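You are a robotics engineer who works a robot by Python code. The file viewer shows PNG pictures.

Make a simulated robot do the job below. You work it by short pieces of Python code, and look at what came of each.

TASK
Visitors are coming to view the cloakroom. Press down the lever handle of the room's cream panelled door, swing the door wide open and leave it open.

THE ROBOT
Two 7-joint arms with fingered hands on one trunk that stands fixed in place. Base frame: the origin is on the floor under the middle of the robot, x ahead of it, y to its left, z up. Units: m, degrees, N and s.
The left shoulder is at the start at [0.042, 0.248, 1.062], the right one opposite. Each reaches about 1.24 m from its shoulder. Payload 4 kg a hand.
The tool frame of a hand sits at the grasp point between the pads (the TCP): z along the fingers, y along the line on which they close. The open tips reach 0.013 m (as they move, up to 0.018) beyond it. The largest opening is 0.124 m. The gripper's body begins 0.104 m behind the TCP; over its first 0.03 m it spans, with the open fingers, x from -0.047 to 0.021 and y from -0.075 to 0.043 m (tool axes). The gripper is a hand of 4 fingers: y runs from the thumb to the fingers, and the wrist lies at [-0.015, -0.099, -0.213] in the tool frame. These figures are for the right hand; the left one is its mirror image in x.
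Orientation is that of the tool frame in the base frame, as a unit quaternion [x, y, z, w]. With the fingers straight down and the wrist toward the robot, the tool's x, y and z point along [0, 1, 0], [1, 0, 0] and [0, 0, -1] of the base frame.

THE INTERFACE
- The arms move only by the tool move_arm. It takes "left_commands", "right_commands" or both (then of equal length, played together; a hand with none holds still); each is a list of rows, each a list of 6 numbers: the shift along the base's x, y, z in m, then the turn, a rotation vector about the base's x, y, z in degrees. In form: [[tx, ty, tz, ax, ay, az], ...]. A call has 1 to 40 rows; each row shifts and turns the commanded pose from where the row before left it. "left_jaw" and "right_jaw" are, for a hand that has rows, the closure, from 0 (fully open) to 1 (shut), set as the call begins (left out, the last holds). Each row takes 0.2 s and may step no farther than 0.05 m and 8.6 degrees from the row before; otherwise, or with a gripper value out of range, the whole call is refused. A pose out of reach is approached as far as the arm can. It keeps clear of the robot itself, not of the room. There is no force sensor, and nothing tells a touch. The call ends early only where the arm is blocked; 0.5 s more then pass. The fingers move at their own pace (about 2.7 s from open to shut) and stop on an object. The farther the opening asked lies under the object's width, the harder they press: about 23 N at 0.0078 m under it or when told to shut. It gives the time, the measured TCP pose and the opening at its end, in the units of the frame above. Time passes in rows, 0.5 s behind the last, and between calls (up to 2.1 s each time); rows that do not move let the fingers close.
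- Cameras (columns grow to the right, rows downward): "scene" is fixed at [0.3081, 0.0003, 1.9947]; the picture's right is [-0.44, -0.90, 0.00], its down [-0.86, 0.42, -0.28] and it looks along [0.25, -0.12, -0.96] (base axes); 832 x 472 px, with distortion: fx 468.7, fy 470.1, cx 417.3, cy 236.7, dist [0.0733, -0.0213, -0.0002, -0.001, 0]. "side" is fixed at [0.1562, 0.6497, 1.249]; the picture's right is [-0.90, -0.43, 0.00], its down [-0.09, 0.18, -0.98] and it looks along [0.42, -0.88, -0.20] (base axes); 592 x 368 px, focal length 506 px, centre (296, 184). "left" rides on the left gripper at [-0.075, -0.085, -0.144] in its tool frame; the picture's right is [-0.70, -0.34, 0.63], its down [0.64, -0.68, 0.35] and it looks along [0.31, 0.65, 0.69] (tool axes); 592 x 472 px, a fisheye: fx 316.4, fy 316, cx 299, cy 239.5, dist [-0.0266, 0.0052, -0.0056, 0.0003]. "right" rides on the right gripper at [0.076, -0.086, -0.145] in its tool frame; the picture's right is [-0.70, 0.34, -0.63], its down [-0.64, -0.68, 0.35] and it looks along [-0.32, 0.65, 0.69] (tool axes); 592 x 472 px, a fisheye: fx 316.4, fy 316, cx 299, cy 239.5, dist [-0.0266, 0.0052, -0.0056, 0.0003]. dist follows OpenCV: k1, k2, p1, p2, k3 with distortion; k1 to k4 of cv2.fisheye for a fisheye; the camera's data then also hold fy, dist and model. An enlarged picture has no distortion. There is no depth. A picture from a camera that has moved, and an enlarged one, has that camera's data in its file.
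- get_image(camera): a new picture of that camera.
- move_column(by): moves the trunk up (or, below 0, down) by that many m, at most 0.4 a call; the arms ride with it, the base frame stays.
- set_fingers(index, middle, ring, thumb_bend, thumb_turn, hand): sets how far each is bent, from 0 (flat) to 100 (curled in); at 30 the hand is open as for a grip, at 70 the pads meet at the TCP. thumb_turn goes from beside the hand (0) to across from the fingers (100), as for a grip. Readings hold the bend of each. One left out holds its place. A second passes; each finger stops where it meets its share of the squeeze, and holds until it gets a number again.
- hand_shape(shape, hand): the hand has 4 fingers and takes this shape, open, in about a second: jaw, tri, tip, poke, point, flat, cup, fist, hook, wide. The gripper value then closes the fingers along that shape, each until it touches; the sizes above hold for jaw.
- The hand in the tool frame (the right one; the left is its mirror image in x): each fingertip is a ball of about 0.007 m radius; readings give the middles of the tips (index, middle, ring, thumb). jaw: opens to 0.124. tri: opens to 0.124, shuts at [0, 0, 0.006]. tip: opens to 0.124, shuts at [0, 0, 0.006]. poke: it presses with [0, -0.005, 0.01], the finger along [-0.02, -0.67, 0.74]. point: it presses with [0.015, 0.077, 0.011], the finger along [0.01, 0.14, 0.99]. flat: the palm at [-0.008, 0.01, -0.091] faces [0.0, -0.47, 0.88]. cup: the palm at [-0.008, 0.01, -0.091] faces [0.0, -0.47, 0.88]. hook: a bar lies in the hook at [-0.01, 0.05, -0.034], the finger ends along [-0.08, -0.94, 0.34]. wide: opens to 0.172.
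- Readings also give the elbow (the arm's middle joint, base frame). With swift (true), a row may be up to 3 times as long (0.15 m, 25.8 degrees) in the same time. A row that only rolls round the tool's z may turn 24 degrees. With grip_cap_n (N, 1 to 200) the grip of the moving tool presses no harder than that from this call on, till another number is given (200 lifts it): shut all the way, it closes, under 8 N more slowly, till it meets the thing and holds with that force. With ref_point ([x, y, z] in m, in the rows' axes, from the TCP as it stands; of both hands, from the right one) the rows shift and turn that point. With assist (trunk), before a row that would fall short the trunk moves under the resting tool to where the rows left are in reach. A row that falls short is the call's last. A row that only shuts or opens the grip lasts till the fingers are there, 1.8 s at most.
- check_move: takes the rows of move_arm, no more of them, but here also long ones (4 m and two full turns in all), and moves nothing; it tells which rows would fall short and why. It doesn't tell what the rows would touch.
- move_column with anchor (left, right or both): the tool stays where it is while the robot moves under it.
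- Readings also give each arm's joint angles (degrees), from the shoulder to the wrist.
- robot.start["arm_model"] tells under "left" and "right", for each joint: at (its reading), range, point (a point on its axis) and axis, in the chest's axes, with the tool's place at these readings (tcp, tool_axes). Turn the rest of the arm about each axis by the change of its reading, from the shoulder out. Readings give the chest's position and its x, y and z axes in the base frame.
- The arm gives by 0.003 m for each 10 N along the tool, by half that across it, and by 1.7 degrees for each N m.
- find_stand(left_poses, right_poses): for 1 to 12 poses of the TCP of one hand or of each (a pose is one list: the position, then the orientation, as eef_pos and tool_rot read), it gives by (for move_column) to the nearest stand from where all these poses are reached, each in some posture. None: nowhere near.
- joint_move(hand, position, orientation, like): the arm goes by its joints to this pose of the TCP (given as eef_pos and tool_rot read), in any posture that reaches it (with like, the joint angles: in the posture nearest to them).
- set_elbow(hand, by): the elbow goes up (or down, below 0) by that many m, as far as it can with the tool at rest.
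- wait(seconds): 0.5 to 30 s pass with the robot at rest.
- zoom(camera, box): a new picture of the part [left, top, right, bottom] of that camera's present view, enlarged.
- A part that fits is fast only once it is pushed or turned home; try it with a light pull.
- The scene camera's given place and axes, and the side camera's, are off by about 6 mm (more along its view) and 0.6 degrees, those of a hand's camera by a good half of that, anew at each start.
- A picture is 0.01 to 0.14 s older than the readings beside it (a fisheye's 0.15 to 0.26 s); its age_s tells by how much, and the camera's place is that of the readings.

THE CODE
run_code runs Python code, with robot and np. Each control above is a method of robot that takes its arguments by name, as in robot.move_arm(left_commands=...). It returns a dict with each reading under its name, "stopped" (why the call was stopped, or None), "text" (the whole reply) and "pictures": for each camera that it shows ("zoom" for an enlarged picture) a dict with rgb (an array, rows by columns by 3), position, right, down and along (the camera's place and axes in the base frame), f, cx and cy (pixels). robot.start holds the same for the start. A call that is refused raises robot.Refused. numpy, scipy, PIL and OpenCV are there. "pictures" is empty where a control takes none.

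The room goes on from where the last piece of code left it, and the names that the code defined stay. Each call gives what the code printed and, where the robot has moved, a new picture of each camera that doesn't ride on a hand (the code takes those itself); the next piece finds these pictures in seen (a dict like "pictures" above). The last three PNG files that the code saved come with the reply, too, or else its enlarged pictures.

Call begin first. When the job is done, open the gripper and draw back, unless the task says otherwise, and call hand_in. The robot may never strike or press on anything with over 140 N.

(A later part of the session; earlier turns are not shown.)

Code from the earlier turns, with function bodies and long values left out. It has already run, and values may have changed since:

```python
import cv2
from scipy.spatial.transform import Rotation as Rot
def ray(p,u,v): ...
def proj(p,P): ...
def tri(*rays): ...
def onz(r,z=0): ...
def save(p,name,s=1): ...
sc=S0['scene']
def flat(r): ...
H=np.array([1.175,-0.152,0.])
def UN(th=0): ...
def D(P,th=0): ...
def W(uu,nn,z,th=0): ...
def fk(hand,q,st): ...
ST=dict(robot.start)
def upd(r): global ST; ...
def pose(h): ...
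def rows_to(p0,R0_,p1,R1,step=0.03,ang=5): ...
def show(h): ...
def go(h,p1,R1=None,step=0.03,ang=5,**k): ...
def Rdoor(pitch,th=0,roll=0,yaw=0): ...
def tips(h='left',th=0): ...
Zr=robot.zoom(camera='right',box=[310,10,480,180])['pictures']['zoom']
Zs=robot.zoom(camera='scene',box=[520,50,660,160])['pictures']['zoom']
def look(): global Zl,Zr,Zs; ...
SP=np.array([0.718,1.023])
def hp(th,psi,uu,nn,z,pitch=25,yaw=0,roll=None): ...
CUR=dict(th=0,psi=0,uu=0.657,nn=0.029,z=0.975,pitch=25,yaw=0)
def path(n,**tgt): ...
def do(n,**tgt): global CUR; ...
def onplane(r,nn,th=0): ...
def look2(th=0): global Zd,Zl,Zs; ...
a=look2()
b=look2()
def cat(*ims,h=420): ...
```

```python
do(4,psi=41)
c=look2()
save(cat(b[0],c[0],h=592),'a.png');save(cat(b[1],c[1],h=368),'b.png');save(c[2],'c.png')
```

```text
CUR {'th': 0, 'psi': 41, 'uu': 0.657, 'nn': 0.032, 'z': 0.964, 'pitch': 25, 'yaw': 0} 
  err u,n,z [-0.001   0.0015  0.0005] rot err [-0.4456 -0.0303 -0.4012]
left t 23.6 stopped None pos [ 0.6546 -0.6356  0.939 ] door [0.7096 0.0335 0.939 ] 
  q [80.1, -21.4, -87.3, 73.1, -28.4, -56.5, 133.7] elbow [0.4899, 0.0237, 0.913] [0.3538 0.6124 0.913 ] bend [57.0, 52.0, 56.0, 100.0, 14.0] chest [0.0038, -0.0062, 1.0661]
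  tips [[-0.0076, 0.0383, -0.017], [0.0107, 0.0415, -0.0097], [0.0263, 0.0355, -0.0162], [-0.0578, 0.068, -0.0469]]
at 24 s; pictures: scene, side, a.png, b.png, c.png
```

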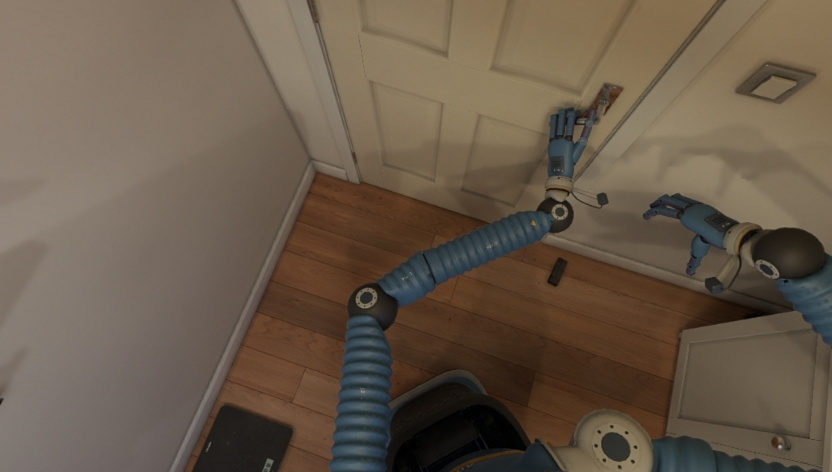

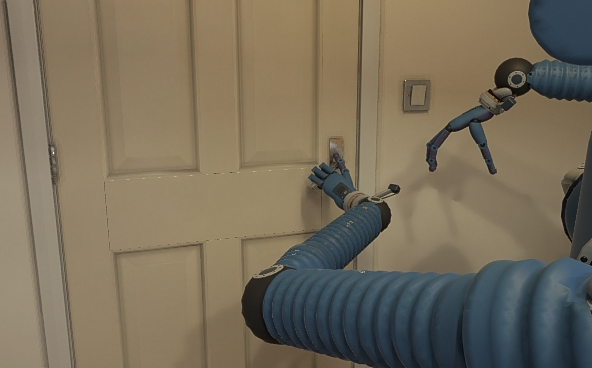

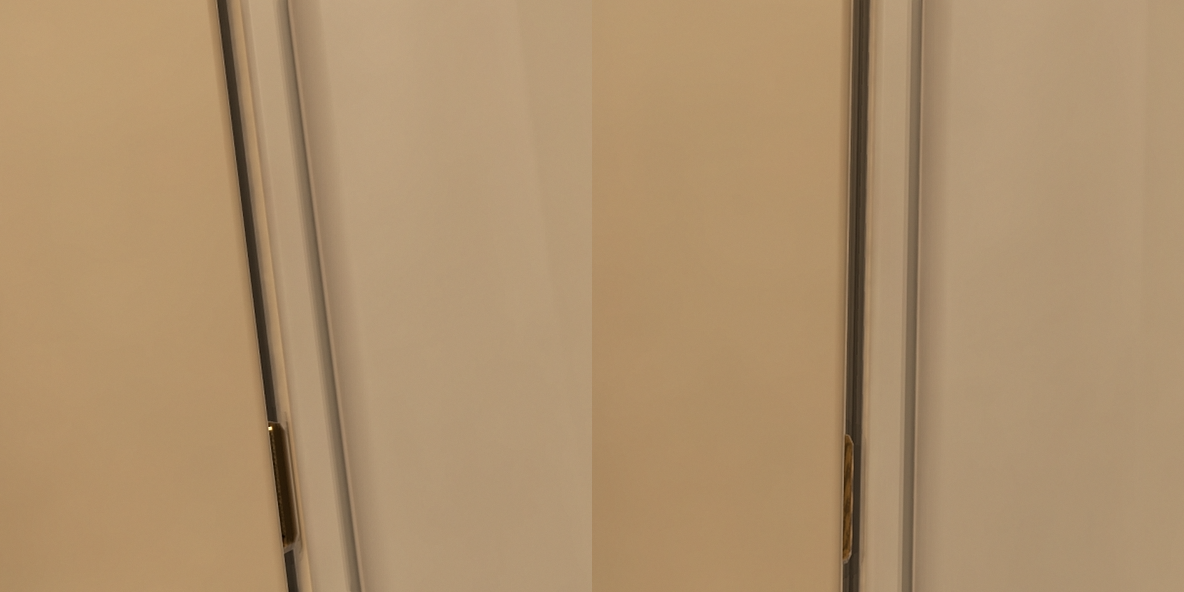

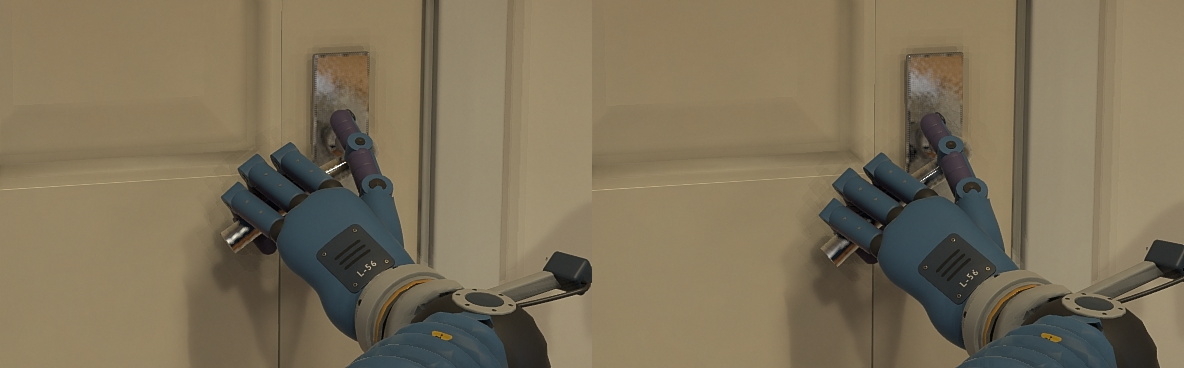

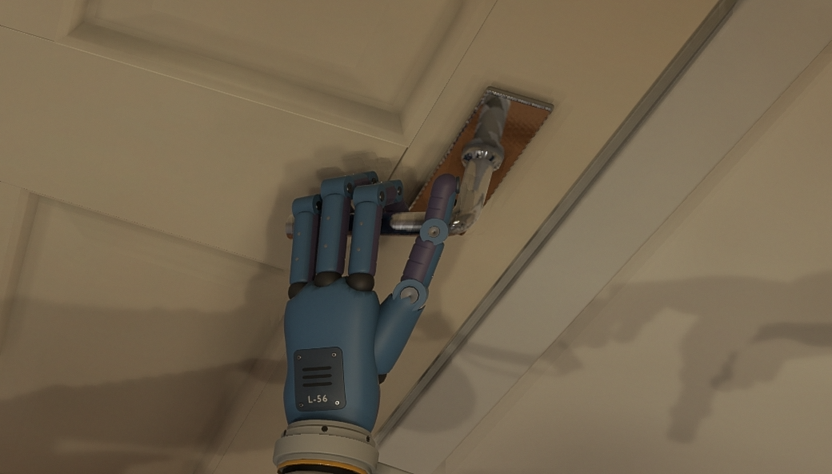

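```python
do(6,th=2)
d=look2(2)
save(cat(c[0],d[0],h=592),'a.png');save(cat(c[1],d[1],h=368),'b.png');save(d[2],'c.png')
```

```text
CUR {'th': 2, 'psi': 41, 'uu': 0.657, 'nn': 0.032, 'z': 0.964, 'pitch': 25, 'yaw': 0} 
  err u,n,z [-0.0008  0.0002  0.    ] rot err [-0.0226 -0.0269 -0.1468]
left t 25.2 stopped None pos [ 0.6387 -0.6182  0.9385] door [0.7083 0.057  0.9385] 
  q [80.0, -18.6, -87.6, 78.4, -27.5, -56.9, 132.6] elbow [0.4985, 0.0466, 0.9076] [0.3314 0.6223 0.9076] bend [57.0, 52.0, 56.0, 100.0, 14.0] chest [0.0051, -0.0064, 1.0661]
  tips [[-0.0076, 0.0383, -0.017], [0.0107, 0.0415, -0.0097], [0.0263, 0.0355, -0.0162], [-0.0565, 0.0685, -0.0472]]
at 25 s; pictures: scene, side, a.png, b.png, c.png
```

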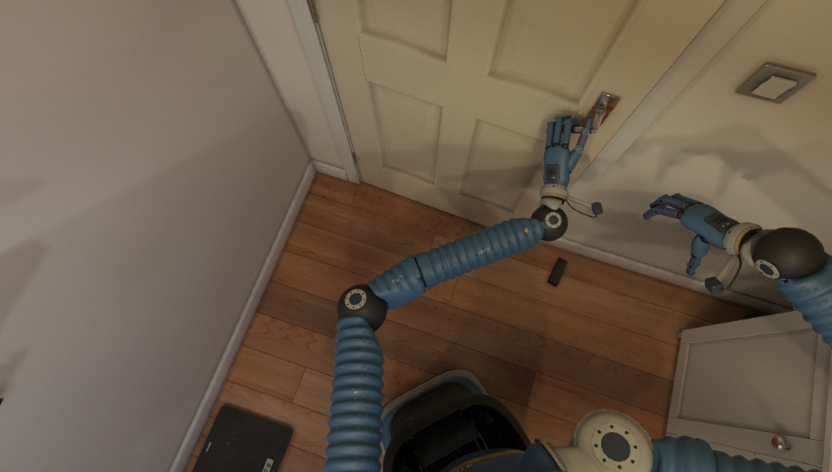

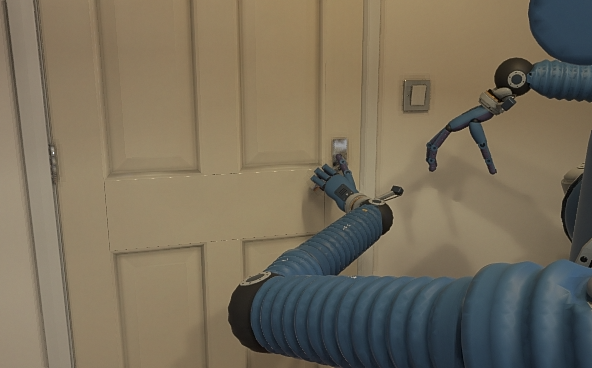

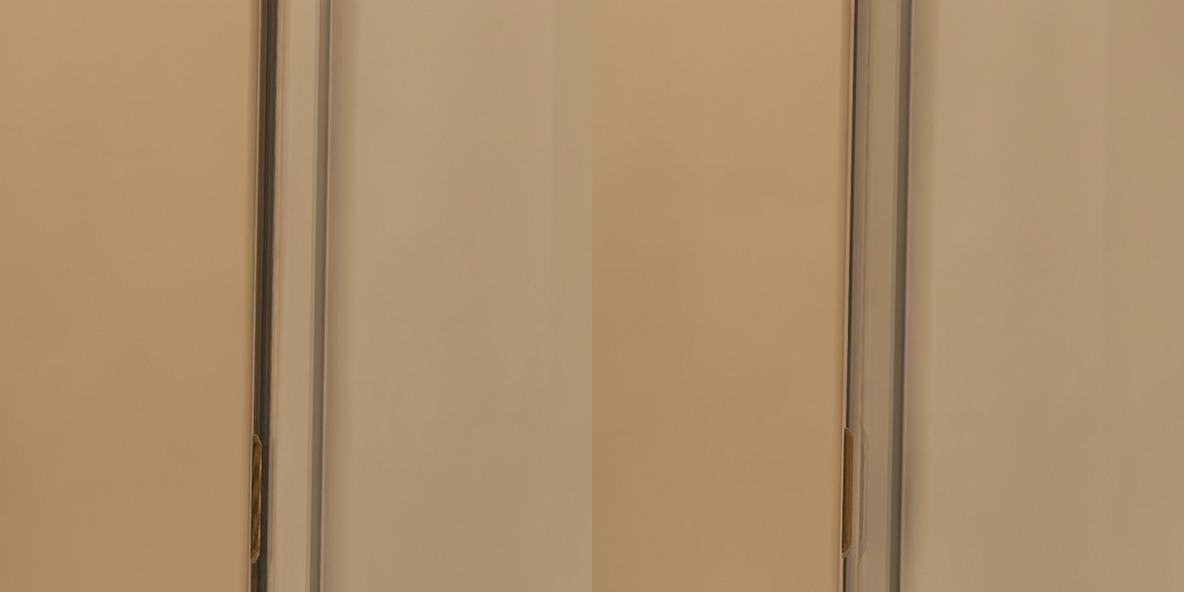

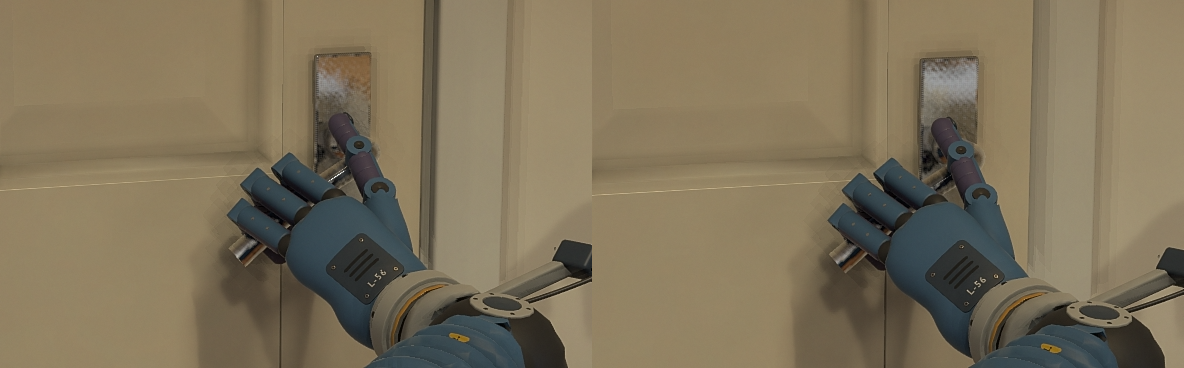

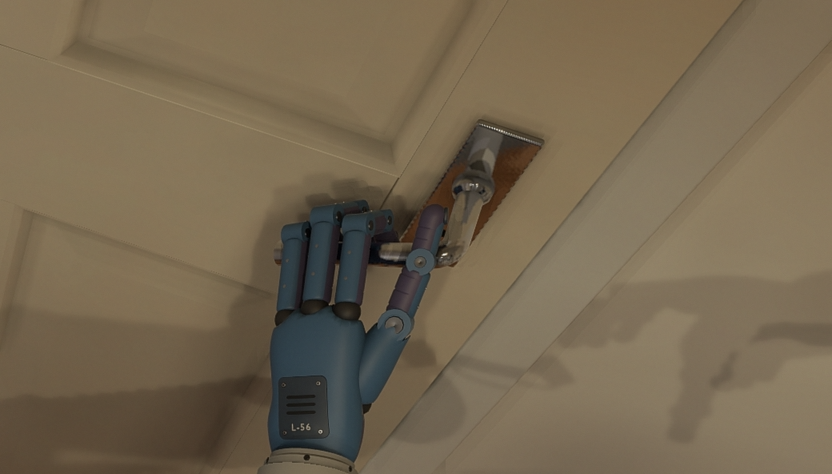

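```python
do(10,th=9)
do(10,psi=12)
look()
for th in (30,45,55,65):
    rows,_=path(30,th=th);print(th,robot.check_move(left_commands=rows)['text'].split('\n')[0])
```

```text
CUR {'th': 9, 'psi': 41, 'uu': 0.657, 'nn': 0.032, 'z': 0.964, 'pitch': 25, 'yaw': 0} 
  err u,n,z [-0.0013  0.0016  0.0011] rot err [-0.2752 -0.0416 -0.3661]
left t 27.7 stopped None pos [ 0.5855 -0.548   0.9396] door [0.6954 0.1441 0.9396] 
  q [79.7, -9.3, -88.6, 94.1, -26.3, -56.1, 131.6] elbow [0.5227, 0.1256, 0.8976] [0.2581 0.6603 0.8976] bend [57.0, 52.0, 56.0, 100.0, 14.0] chest [0.0035, -0.0063, 1.067]
  tips [[-0.0076, 0.0383, -0.017], [0.0107, 0.0415, -0.0097], [0.0281, 0.0362, -0.016], [-0.058, 0.0674, -0.0464]]
CUR {'th': 9, 'psi': 12, 'uu': 0.657, 'nn': 0.032, 'z': 0.964, 'pitch': 25, 'yaw': 0} 
  err u,n,z [-0.0005  0.0016 -0.    ] rot err [-0.2997  0.1259 -0.0933]
left t 30.2 stopped None pos [ 0.617  -0.5245  0.9526] door [0.6566 0.1381 0.9526] 
  q [88.5, -6.3, -93.0, 94.7, -26.8, -51.7, 113.8] elbow [0.5485, 0.1524, 0.9681] [0.2209 0.6606 0.9681] bend [57.0, 52.0, 56.0, 99.0, 14.0] chest [0.0038, -0.0065, 1.0668]
  tips [[-0.0076, 0.0383, -0.017], [0.0107, 0.0415, -0.0097], [0.0273, 0.0347, -0.0153], [-0.0568, 0.0676, -0.0471]]
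30 every row is in reach
45 every row is in reach
55 every row is in reach
65 every row is in reach
at 30 s; pictures: scene, side, a.png, b.png, c.png
```

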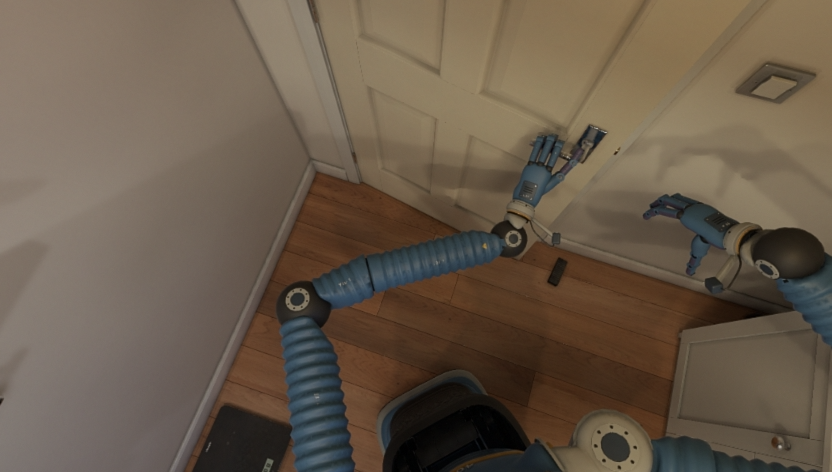

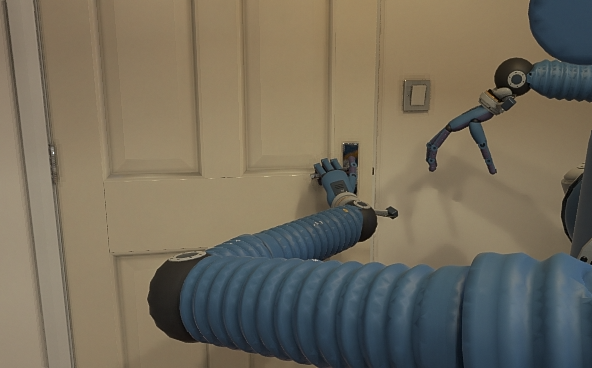

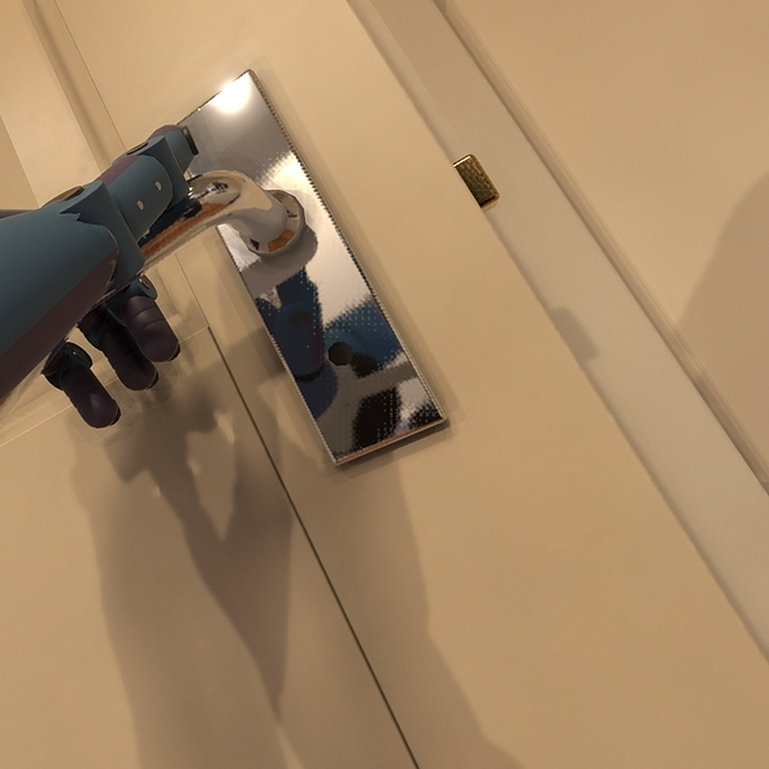

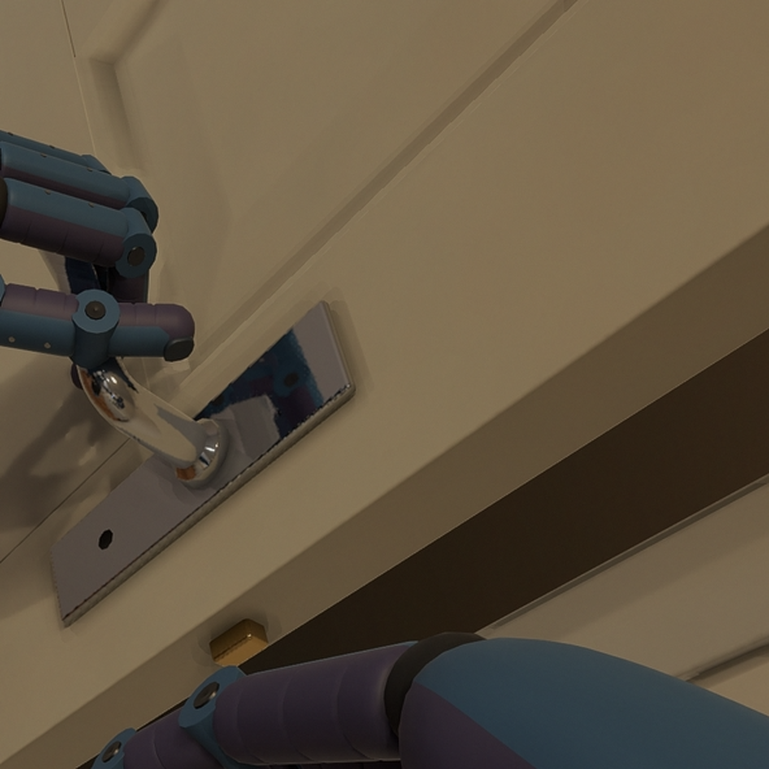

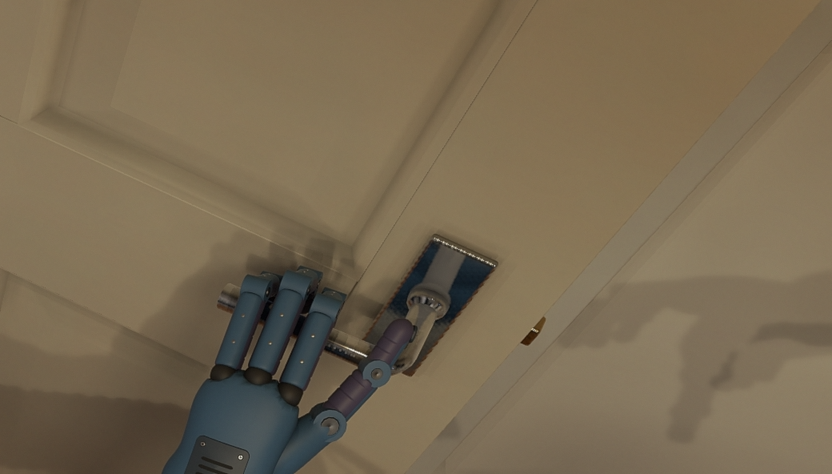

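```python
def do(n,ease=True,**tgt):
    global CUR
    a=dict(CUR);b=dict(CUR);b.update(tgt);rows=[];pp,RR=hp(**a)
    w=np.minimum(np.minimum(np.arange(1,n+1),np.arange(n,0,-1)),4 if ease else 1).astype(float);s=np.cumsum(w)/w.sum()
    for f in s:
        c={k:a[k]+(b[k]-a[k])*f for k in a};p_,R_=hp(**c)
        rows.append(list(map(float,np.r_[p_-pp,(R_*RR.inv()).as_rotvec(degrees=True)])));pp,RR=p_,R_
    r=upd(robot.move_arm(left_commands=rows));CUR=b
    pe,Re=hp(**b);p,R=pose('left');u,nv=UN(b['th']);e=p-pe
    print('CUR',b,'\n  err u,n,z',np.array([e@u,e@nv,e[2]]),'rot err',(R*Re.inv()).as_rotvec(degrees=True));show('left');print('  tips',ST['left_fingertips'])
    if r['stopped']:print(r['text'])
    return r
def look3():
    global Zl,Pr,Pl
    Zl=robot.zoom(camera='left',box=[210,110,530,400])['pictures']['zoom'];save(Zl,'a.png',1.3)
    Pr=robot.get_image(camera='right')['pictures']['right'];save(Pr,'b.png',1.3)
do(28,th=30)
look3()
```

```text
CUR {'th': 30, 'psi': 12, 'uu': 0.657, 'nn': 0.032, 'z': 0.964, 'pitch': 25, 'yaw': 0} 
  err u,n,z [ 0.0002  0.0009 -0.0008] rot err [-0.1243  0.2264 -0.0772]
left t 36.3 stopped None pos [ 0.5201 -0.3007  0.9518] door [0.5645 0.3639 0.9518] 
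  q [83.6, 22.3, -89.2, 123.0, -33.1, -29.2, 117.2] elbow [0.5187, 0.4111, 0.9316] [0.0569 0.8629 0.9316] bend [57.0, 52.0, 56.0, 100.0, 13.0] chest [0.0044, -0.0043, 1.0653]
  tips [[-0.0076, 0.0383, -0.017], [0.0107, 0.0415, -0.0097], [0.028, 0.036, -0.0163], [-0.0586, 0.0686, -0.0465]]
at 36 s; pictures: scene, side, a.png, b.png
```

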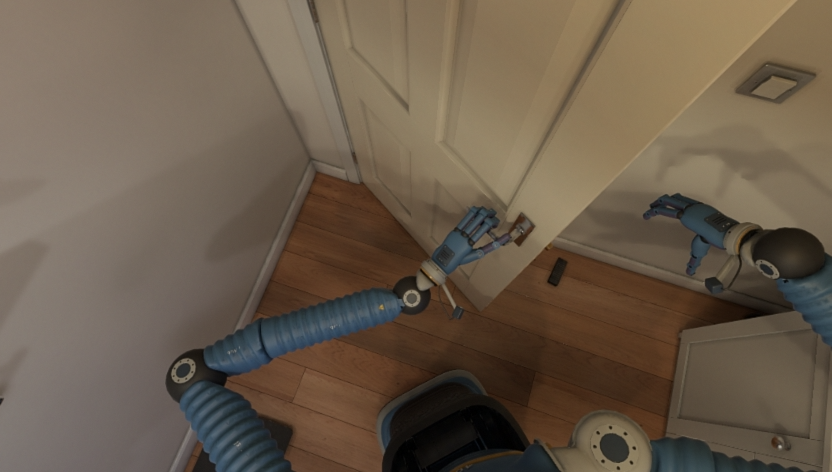

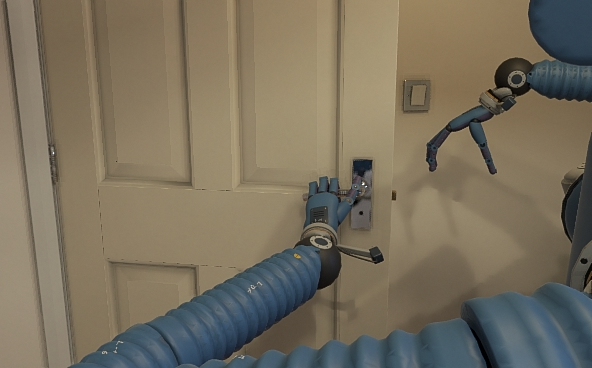

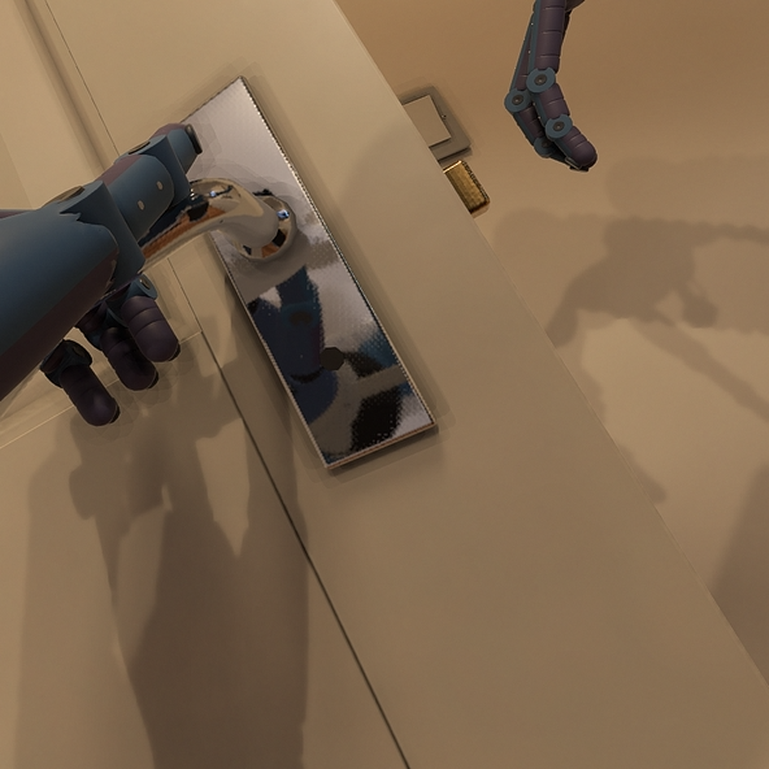

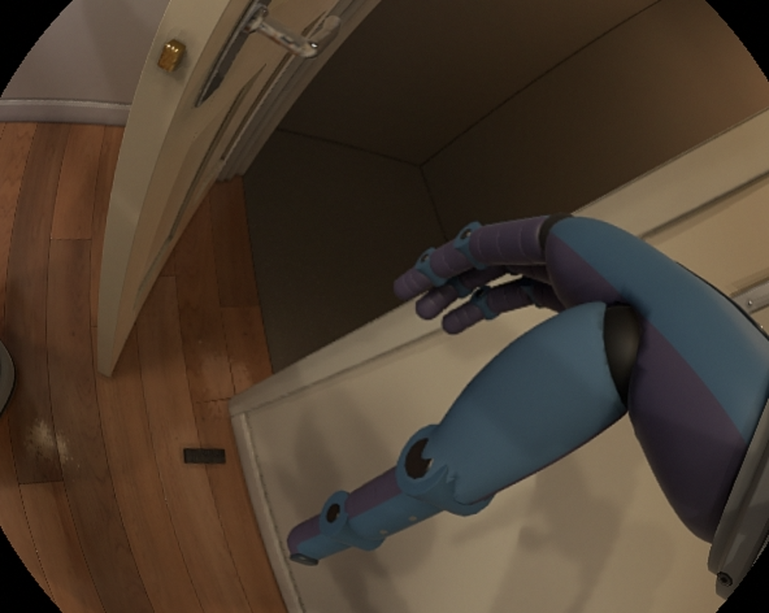

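```python
def onu(r,uu):
    o,d=r;u,n=UN(0);t=(uu-(o-H)@u)/(d@u);return o+t*d
for uv in [(0,400),(0,471),(40,250),(25,360),(100,471)]:
    P=onu(ray(sc,*uv),-0.235);print(uv,P,D(P))
do(16,th=42)
if D(ST['left_elbow'])[0]>-0.04: do(14,th=52)
look3()
zz=robot.zoom(camera='scene',box=[0,220,330,472])['pictures']['zoom'];save(zz,'c.png')
```

```text
(0, 400) [0.6241 0.7164 1.0247] [-0.235   1.0012  1.0247]
(0, 471) [0.5222 0.8162 0.9263] [-0.235   1.1438  0.9263]
(40, 250) [0.8218 0.5228 1.1268] [-0.235   0.7245  1.1268]
(25, 360) [0.678  0.6636 1.0204] [-0.235   0.9257  1.0204]
(100, 471) [0.4752 0.8622 0.5688] [-0.235   1.2096  0.5688]
CUR {'th': 42, 'psi': 12, 'uu': 0.657, 'nn': 0.032, 'z': 0.964, 'pitch': 25, 'yaw': 0} 
  err u,n,z [ 0.0017 -0.      0.0009] rot err [ 0.0797  0.0737 -0.2557]
left t 40.0 stopped None pos [ 0.502  -0.1623  0.9535] door [0.4782 0.4736 0.9535] 
  q [71.0, 38.4, -74.0, 128.4, -39.2, -1.0, 122.9] elbow [0.4294, 0.5434, 0.8704] [0.0248 1.0193 0.8704] bend [57.0, 52.0, 57.0, 100.0, 14.0] chest [0.004, -0.0025, 1.0654]
  tips [[-0.0076, 0.0383, -0.017], [0.0107, 0.0415, -0.0097], [0.0271, 0.0343, -0.016], [-0.0571, 0.0678, -0.0472]]
CUR {'th': 52, 'psi': 12, 'uu': 0.657, 'nn': 0.032, 'z': 0.964, 'pitch': 25, 'yaw': 0} 
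  err u,n,z [ 0.0008  0.0016 -0.0003] rot err [-0.2498  0.055  -0.17  ]
left t 43.3 stopped None pos [ 0.5115 -0.0438  0.9523] door [0.3869 0.5498 0.9523] 
  q [54.8, 44.9, -52.2, 125.4, -34.1, 27.6, 120.8] elbow [0.3363, 0.5952, 0.8081] [0.053  1.122  0.8081] bend [57.0, 52.0, 56.0, 99.0, 14.0] chest [0.0044, -0.0015, 1.0658]
  tips [[-0.0076, 0.0383, -0.017], [0.0107, 0.0415, -0.0097], [0.0279, 0.0356, -0.0159], [-0.0571, 0.0678, -0.0472]]
at 43 s; pictures: scene, side, a.png, b.png, c.png
```

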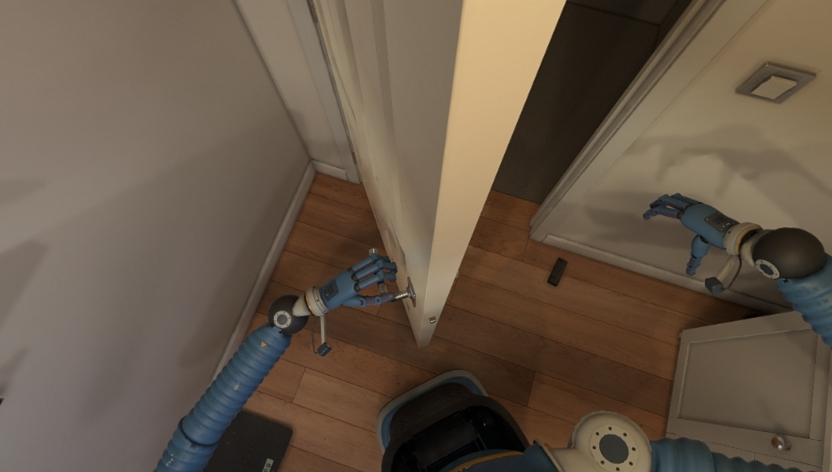

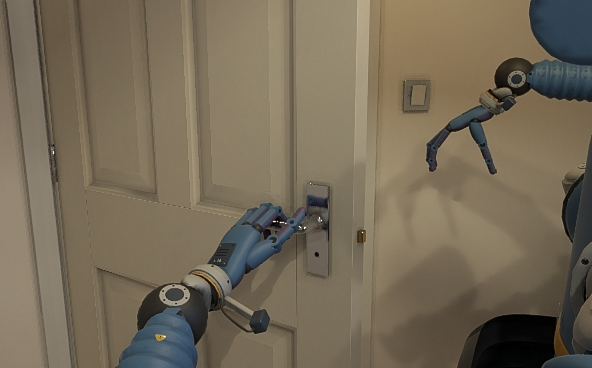

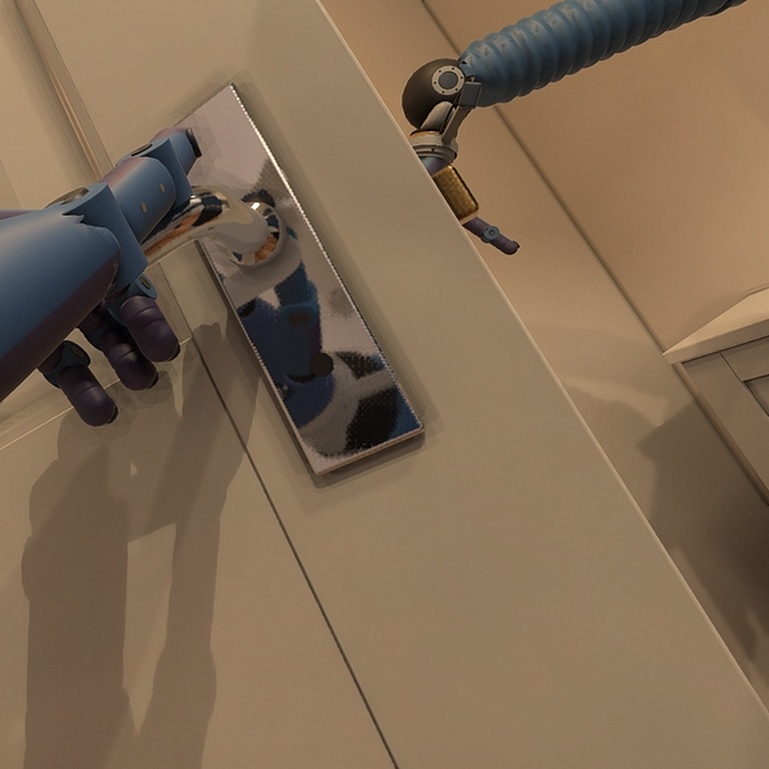

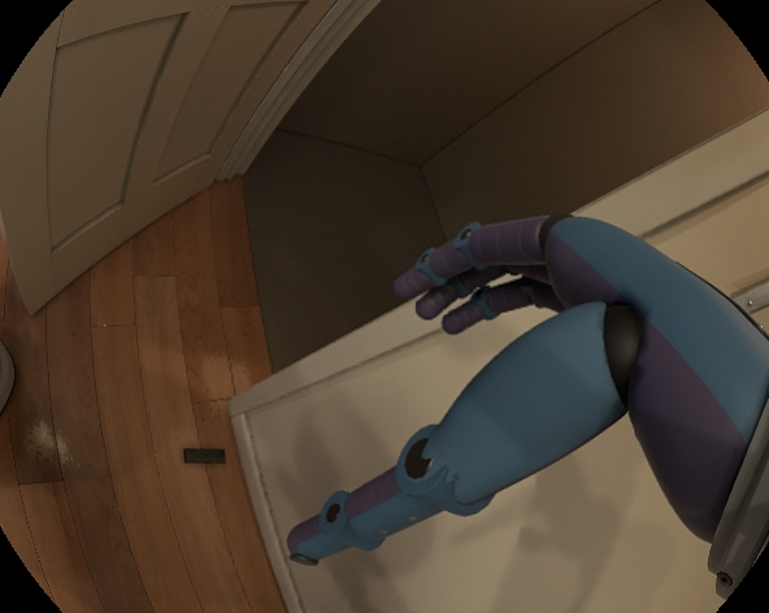

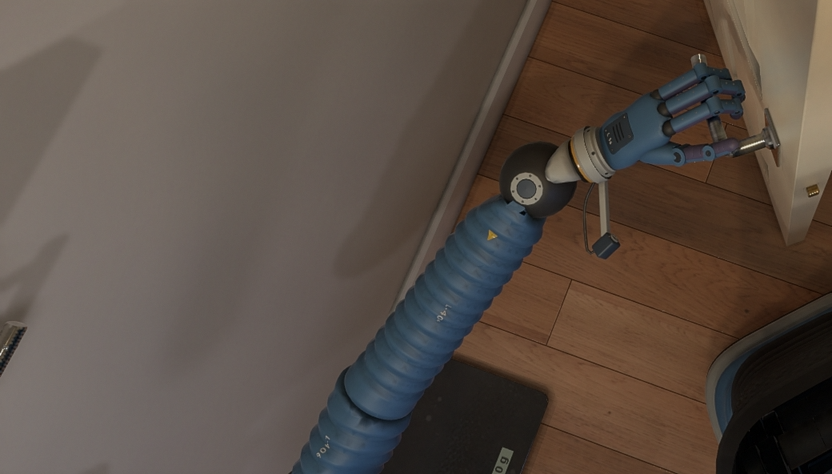

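```python
do(6,psi=0,z=0.972,nn=0.031)
do(8,z=1.03,nn=0.031)
s1=robot.zoom(camera='scene',box=[340,220,480,360])['pictures']['zoom']
l1=robot.zoom(camera='left',box=[210,110,530,400])['pictures']['zoom']
save(cat(s1,l1,h=592),'a.png')
```

```text
CUR {'th': 52, 'psi': 0, 'uu': 0.657, 'nn': 0.031, 'z': 0.972, 'pitch': 25, 'yaw': 0} 
  err u,n,z [ 0.0019 -0.      0.0004] rot err [-0.0421  0.2631 -0.0178]
left t 44.9 stopped None pos [ 0.5237 -0.0478  0.9724] door [0.3812 0.5382 0.9724] 
  q [55.4, 42.9, -49.4, 124.4, -36.4, 30.8, 113.7] elbow [0.3467, 0.5793, 0.8042] [0.057  1.1035 0.8042] bend [57.0, 52.0, 56.0, 100.0, 14.0] chest [0.0047, -0.0016, 1.0658]
  tips [[-0.0076, 0.0383, -0.017], [0.0107, 0.0415, -0.0097], [0.0268, 0.036, -0.0145], [-0.0566, 0.0685, -0.047]]
CUR {'th': 52, 'psi': 0, 'uu': 0.657, 'nn': 0.031, 'z': 1.03, 'pitch': 25, 'yaw': 0} 
  err u,n,z [ 0.0021 -0.0015  0.0003] rot err [-0.0401  0.2981 -0.1757]
left t 46.9 stopped None pos [ 0.5233 -0.0492  1.0303] door [0.3825 0.5375 1.0303] 
  q [62.2, 43.6, -50.3, 125.3, -35.4, 28.4, 119.0] elbow [0.3719, 0.5836, 0.8424] [0.0363 1.0885 0.8424] bend [57.0, 52.0, 56.0, 100.0, 14.0] chest [0.0047, -0.0016, 1.0658]
  tips [[-0.0076, 0.0383, -0.017], [0.0107, 0.0415, -0.0097], [0.0268, 0.036, -0.0145], [-0.0566, 0.0685, -0.047]]
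at 47 s; pictures: scene, side, a.png
```

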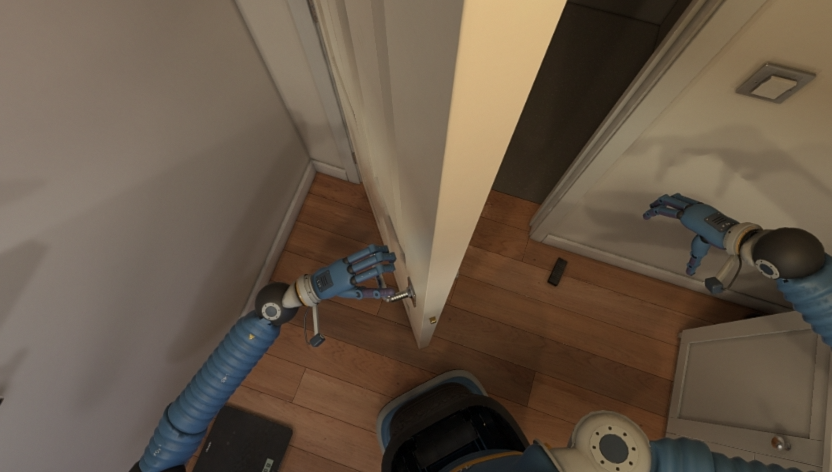

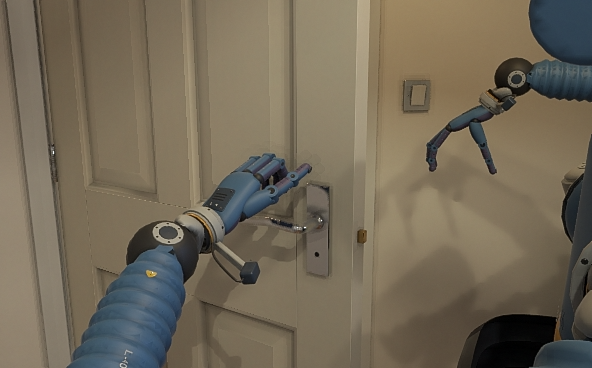

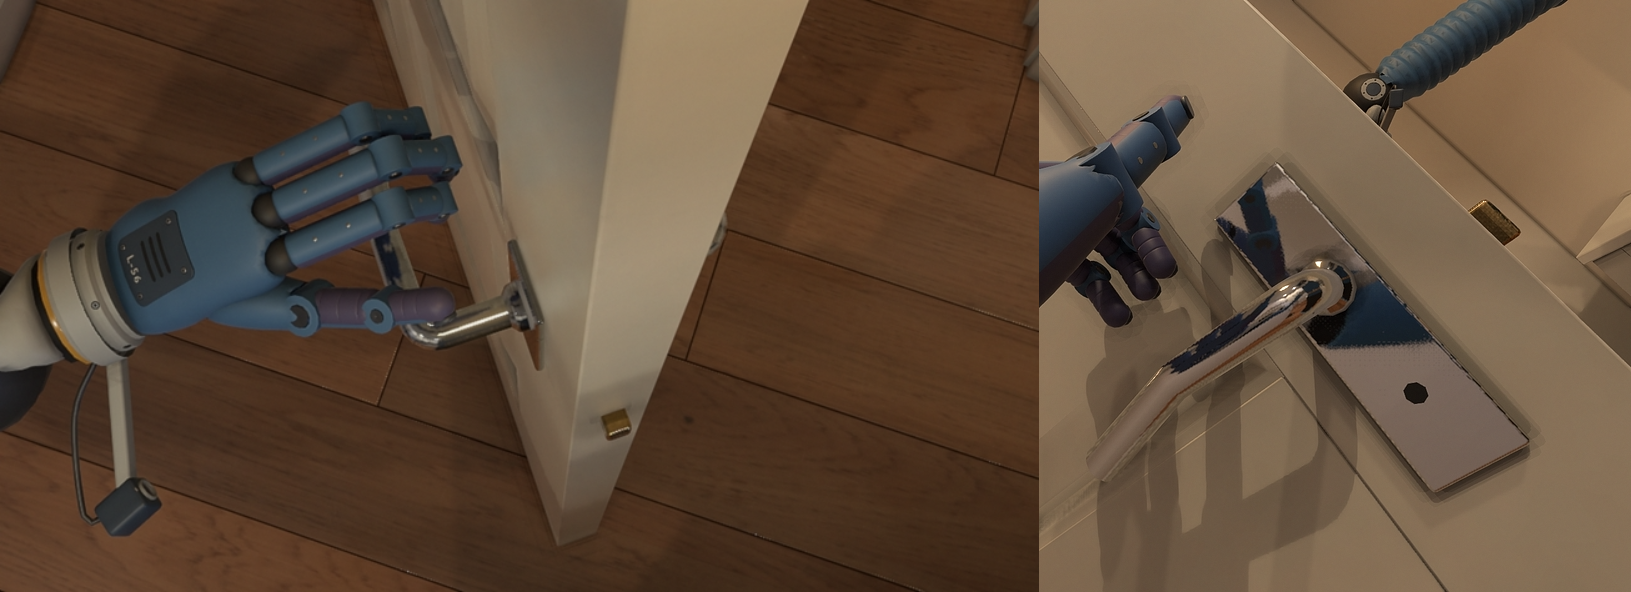

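```python
do(8,nn=0.12,uu=0.69)
upd(robot.hand_shape(shape='fist',hand='right'))
def Rfar(th,pitch=25,yaw=0):
    return Rot.from_rotvec([0,0,np.radians(180+yaw)])*Rdoor(pitch,th)
pA=W(0.76,-0.24,1.28,52);RA=Rfar(52)
p0,R0_=pose('right');rows=rows_to(p0,R0_,pA,RA);print(pA,len(rows),robot.check_move(right_commands=rows)['text'])
print(ST['right_fingertips'])
```

```text
CUR {'th': 52, 'psi': 0, 'uu': 0.69, 'nn': 0.12, 'z': 1.03, 'pitch': 25, 'yaw': 0} 
  err u,n,z [0.0008 0.0003 0.0001] rot err [-0.0401  0.2981 -0.1757]
left t 48.9 stopped None pos [0.5019 0.0446 1.0301] door [0.3305 0.6185 1.0301] 
  q [53.7, 52.5, -39.5, 128.6, -28.0, 35.4, 115.5] elbow [0.2968, 0.6437, 0.8443] [0.0459 1.1842 0.8443] bend [57.0, 52.0, 56.0, 100.0, 14.0] chest [0.0053, -0.0012, 1.0632]
  tips [[-0.0076, 0.0383, -0.017], [0.0107, 0.0415, -0.0097], [0.0268, 0.036, -0.0145], [-0.0566, 0.0685, -0.047]]
[ 0.393  -0.3058  1.28  ] 21 right hand would fall short: row 20, 21 (row 20: joint 1, 5 at its end (1 is at the shoulder); short by 0.02 m and 6.0 degrees; another posture of the arm reaches the last pose; with assist the robot looks for a place from which the rows are in reach)
right fingertips at the last pose, as now bent (base frame): [[0.381, -0.367, 1.301], [0.396, -0.373, 1.298], [0.409, -0.379, 1.295], [0.365, -0.299, 1.33]]
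[[0.0061, -0.0063, -0.0659], [-0.0101, -0.0114, -0.0686], [-0.024, -0.0154, -0.0704], [0.0286, 0.0482, -0.0186]]
at 51 s; pictures: scene, side
```

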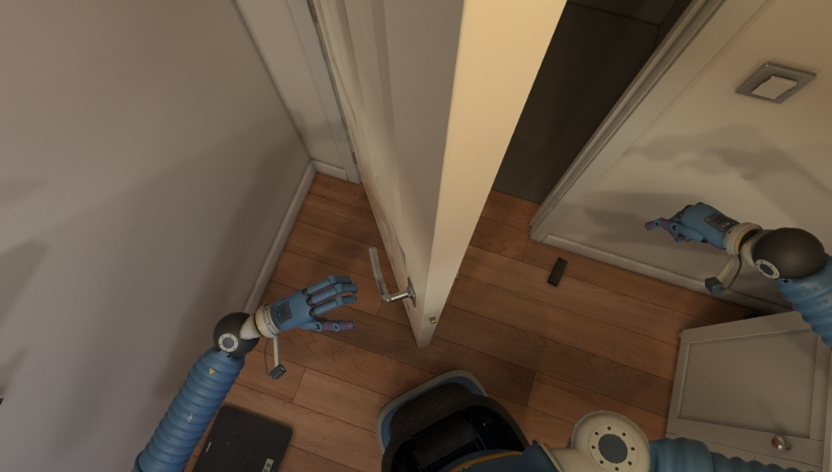

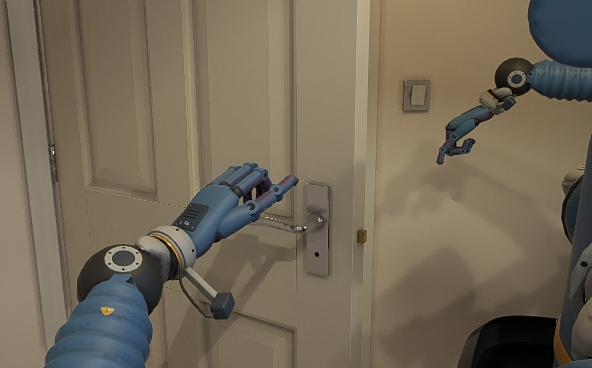

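```python
p0,R0_=pose('right')
def chain(h,wps,step=0.045,ang=7.5):
    p,R=pose(h);rows=[]
    for p1,R1 in wps:
        if R1 is None:R1=R
        rows+=rows_to(p,R,np.array(p1),R1,step,ang);p,R=np.array(p1),R1
    return rows
pB=W(0.73,-0.16,1.25,52)
for wps in ([([0.5,-0.47,1.09],None),(pB,RA)],[([0.5,-0.47,1.09],None),(pB,Rfar(52,40,-15))],[([0.5,-0.47,1.09],None),(pB,Rfar(52,25,-25))],[(pB,Rfar(52,25,-25))],
            [([0.5,-0.47,0.95],None),(W(0.73,-0.16,0.78,52),Rfar(52,35,-15))]):
    rows=chain('right',wps);print(len(rows),robot.check_move(right_commands=rows)['text'].split('\n')[0])
```

```text
20 right hand would fall short: row 19, 20 (row 19: joint 1, 5 at its end (1 is at the shoulder); short by 0.021 m and 8.0 degrees; another posture of the arm reaches the last pose; with assist the robot looks for a place from which the rows are in reach)
18 every row is in reach
18 every row is in reach
12 every row is in reach
18 right hand would fall short: row 12 (row 12: joint 4 at its end (1 is at the shoulder); short by 0.027 m and 7.0 degrees; another posture of the arm reaches the last pose; with assist the robot looks for a place from which the rows are in reach)
at 51 s; pictures: scene, side
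```

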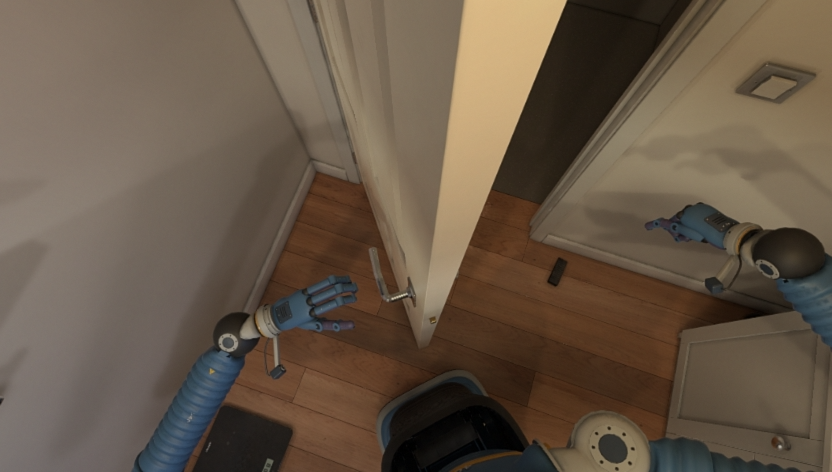

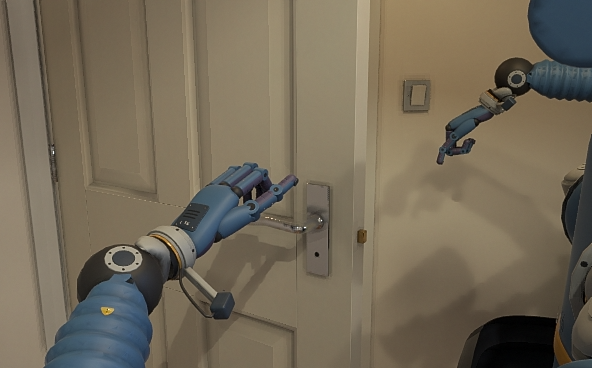

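```python
go('right',[0.5,-0.47,1.09])
go('right',pB,Rfar(52,40,-15))
print(ST['right_fingertips'])
Pr=robot.get_image(camera='right')['pictures']['right'];save(Pr,'a.png',1.5)
```

```text
right t 53.7 stopped None pos [ 0.5001 -0.47    1.0896] door [0.6994 0.2597 1.0896] 
  q [35.7, 97.7, 3.3, 129.8, 91.4, -79.8, 40.6] elbow [0.0433, -0.7609, 1.1409] [1.2269 0.3825 1.1409] bend [98.0, 100.0, 100.0, 40.0, 83.0] chest [0.0056, -0.0018, 1.0668]
right t 57.6 stopped None pos [ 0.4335 -0.2325  1.2502] door [0.5763 0.4735 1.2502] 
  q [77.3, 88.0, -29.3, 135.1, 146.6, -32.8, -24.3] elbow [0.0853, -0.7662, 1.08] [1.2013 0.3488 1.08  ] bend [98.0, 100.0, 100.0, 40.0, 83.0] chest [0.0064, -0.0009, 1.0673]
[[0.0037, -0.0134, -0.0659], [-0.0099, -0.0104, -0.0708], [-0.0246, -0.0128, -0.0762], [0.0241, 0.0408, -0.028]]
at 58 s; pictures: scene, side, a.png
```

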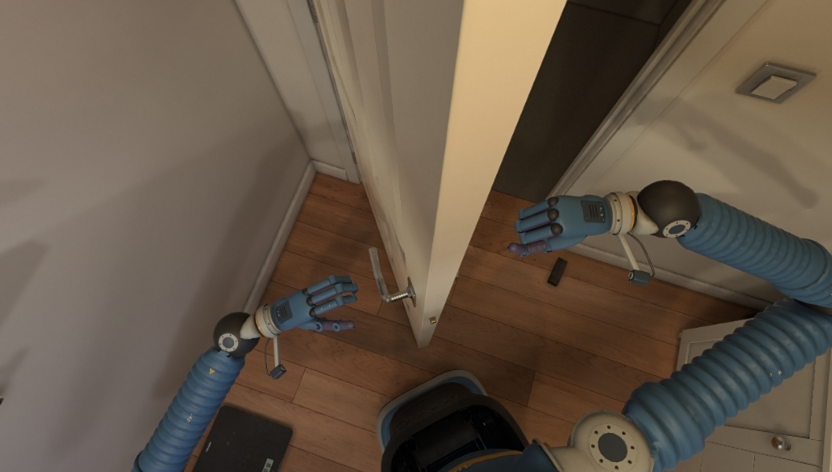

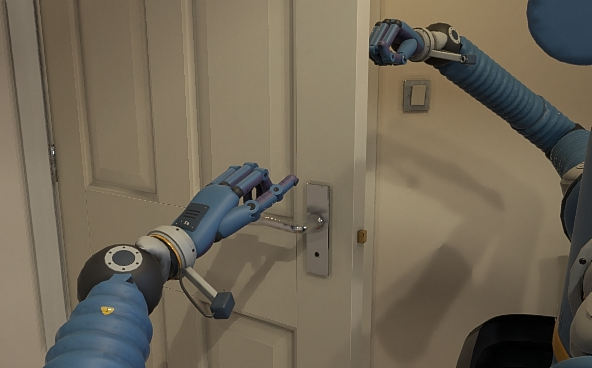

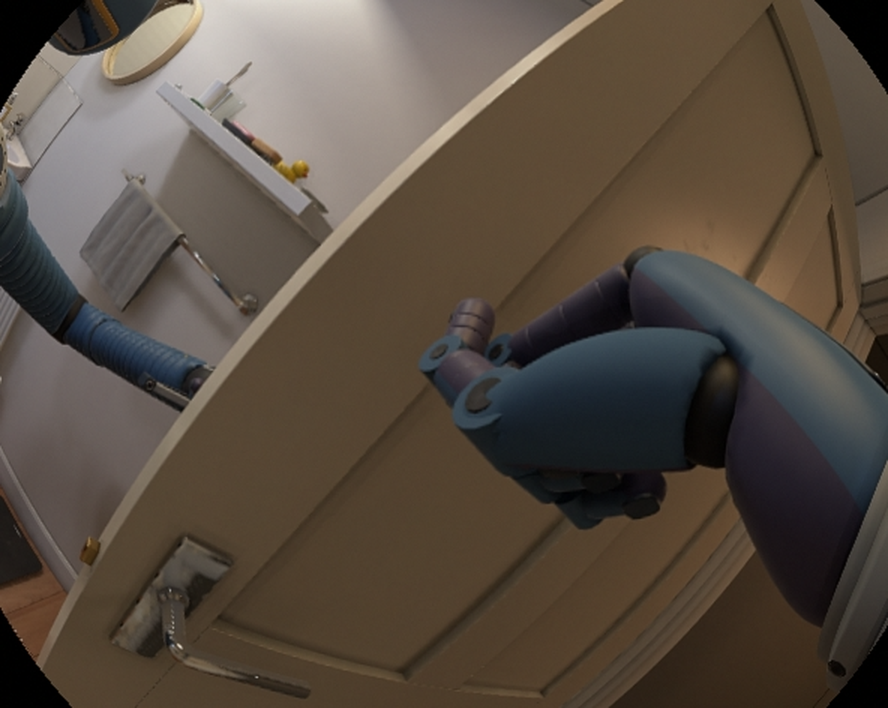

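```python
for n,(uv,uu) in dict(rail_rose=((249,303),-0.235),rail_rose2=((138,180),-0.235),towel_low=((122,311),-0.16),shelf_wall=((330,232),-0.235),shelf_front=((300,212),-0.12),shelf_far=((160,92),-0.12),mirror=((150,45),-0.22),basin=((25,175),-0.235)).items():
    P=onu(ray(Pr,uv[0]/1.5,uv[1]/1.5),uu);print(n,P,D(P))
zz=robot.zoom(camera='right',box=[0,20,250,270])['pictures']['zoom'];save(zz,'a.png',1.6)
print(onplane(ray(Pr,186/1.5,537/1.5),-0.045,52),onplane(ray(Pr,233/1.5,563/1.5),-0.045,52))
sc1=seen['scene']
for uv in [(419,348),(428,345)]:
    P=onz(ray(sc1,*uv),0.01);print(P,D(P,52))
```

```text
rail_rose [0.6354 0.7053 1.1246] [-0.235   0.9854  1.1246]
rail_rose2 [0.2256 1.1066 1.1278] [-0.235   1.5589  1.1278]
towel_low [0.4132 0.818  0.8876] [-0.16    1.223   0.8876]
shelf_wall [0.6598 0.6814 1.3712] [-0.235   0.9512  1.3712]
shelf_front [0.5575 0.6207 1.3509] [-0.12    0.9818  1.3509]
shelf_far [0.0903 1.0782 1.3504] [-0.12    1.6357  1.3504]
mirror [-0.133   1.4368  1.4606] [-0.22    2.0462  1.4606]
basin [-0.2095  1.5327  0.8073] [-0.235   2.1679  0.8073]
[ 0.7358 -0.045   1.0859] [ 0.6949 -0.045   1.0838]
[ 0.4031 -0.0543  0.01  ] [0.778  0.0111 0.01  ]
[ 0.3974 -0.0928  0.01  ] [ 0.7793 -0.0279  0.01  ]
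at 58 s; pictures: a.png
```

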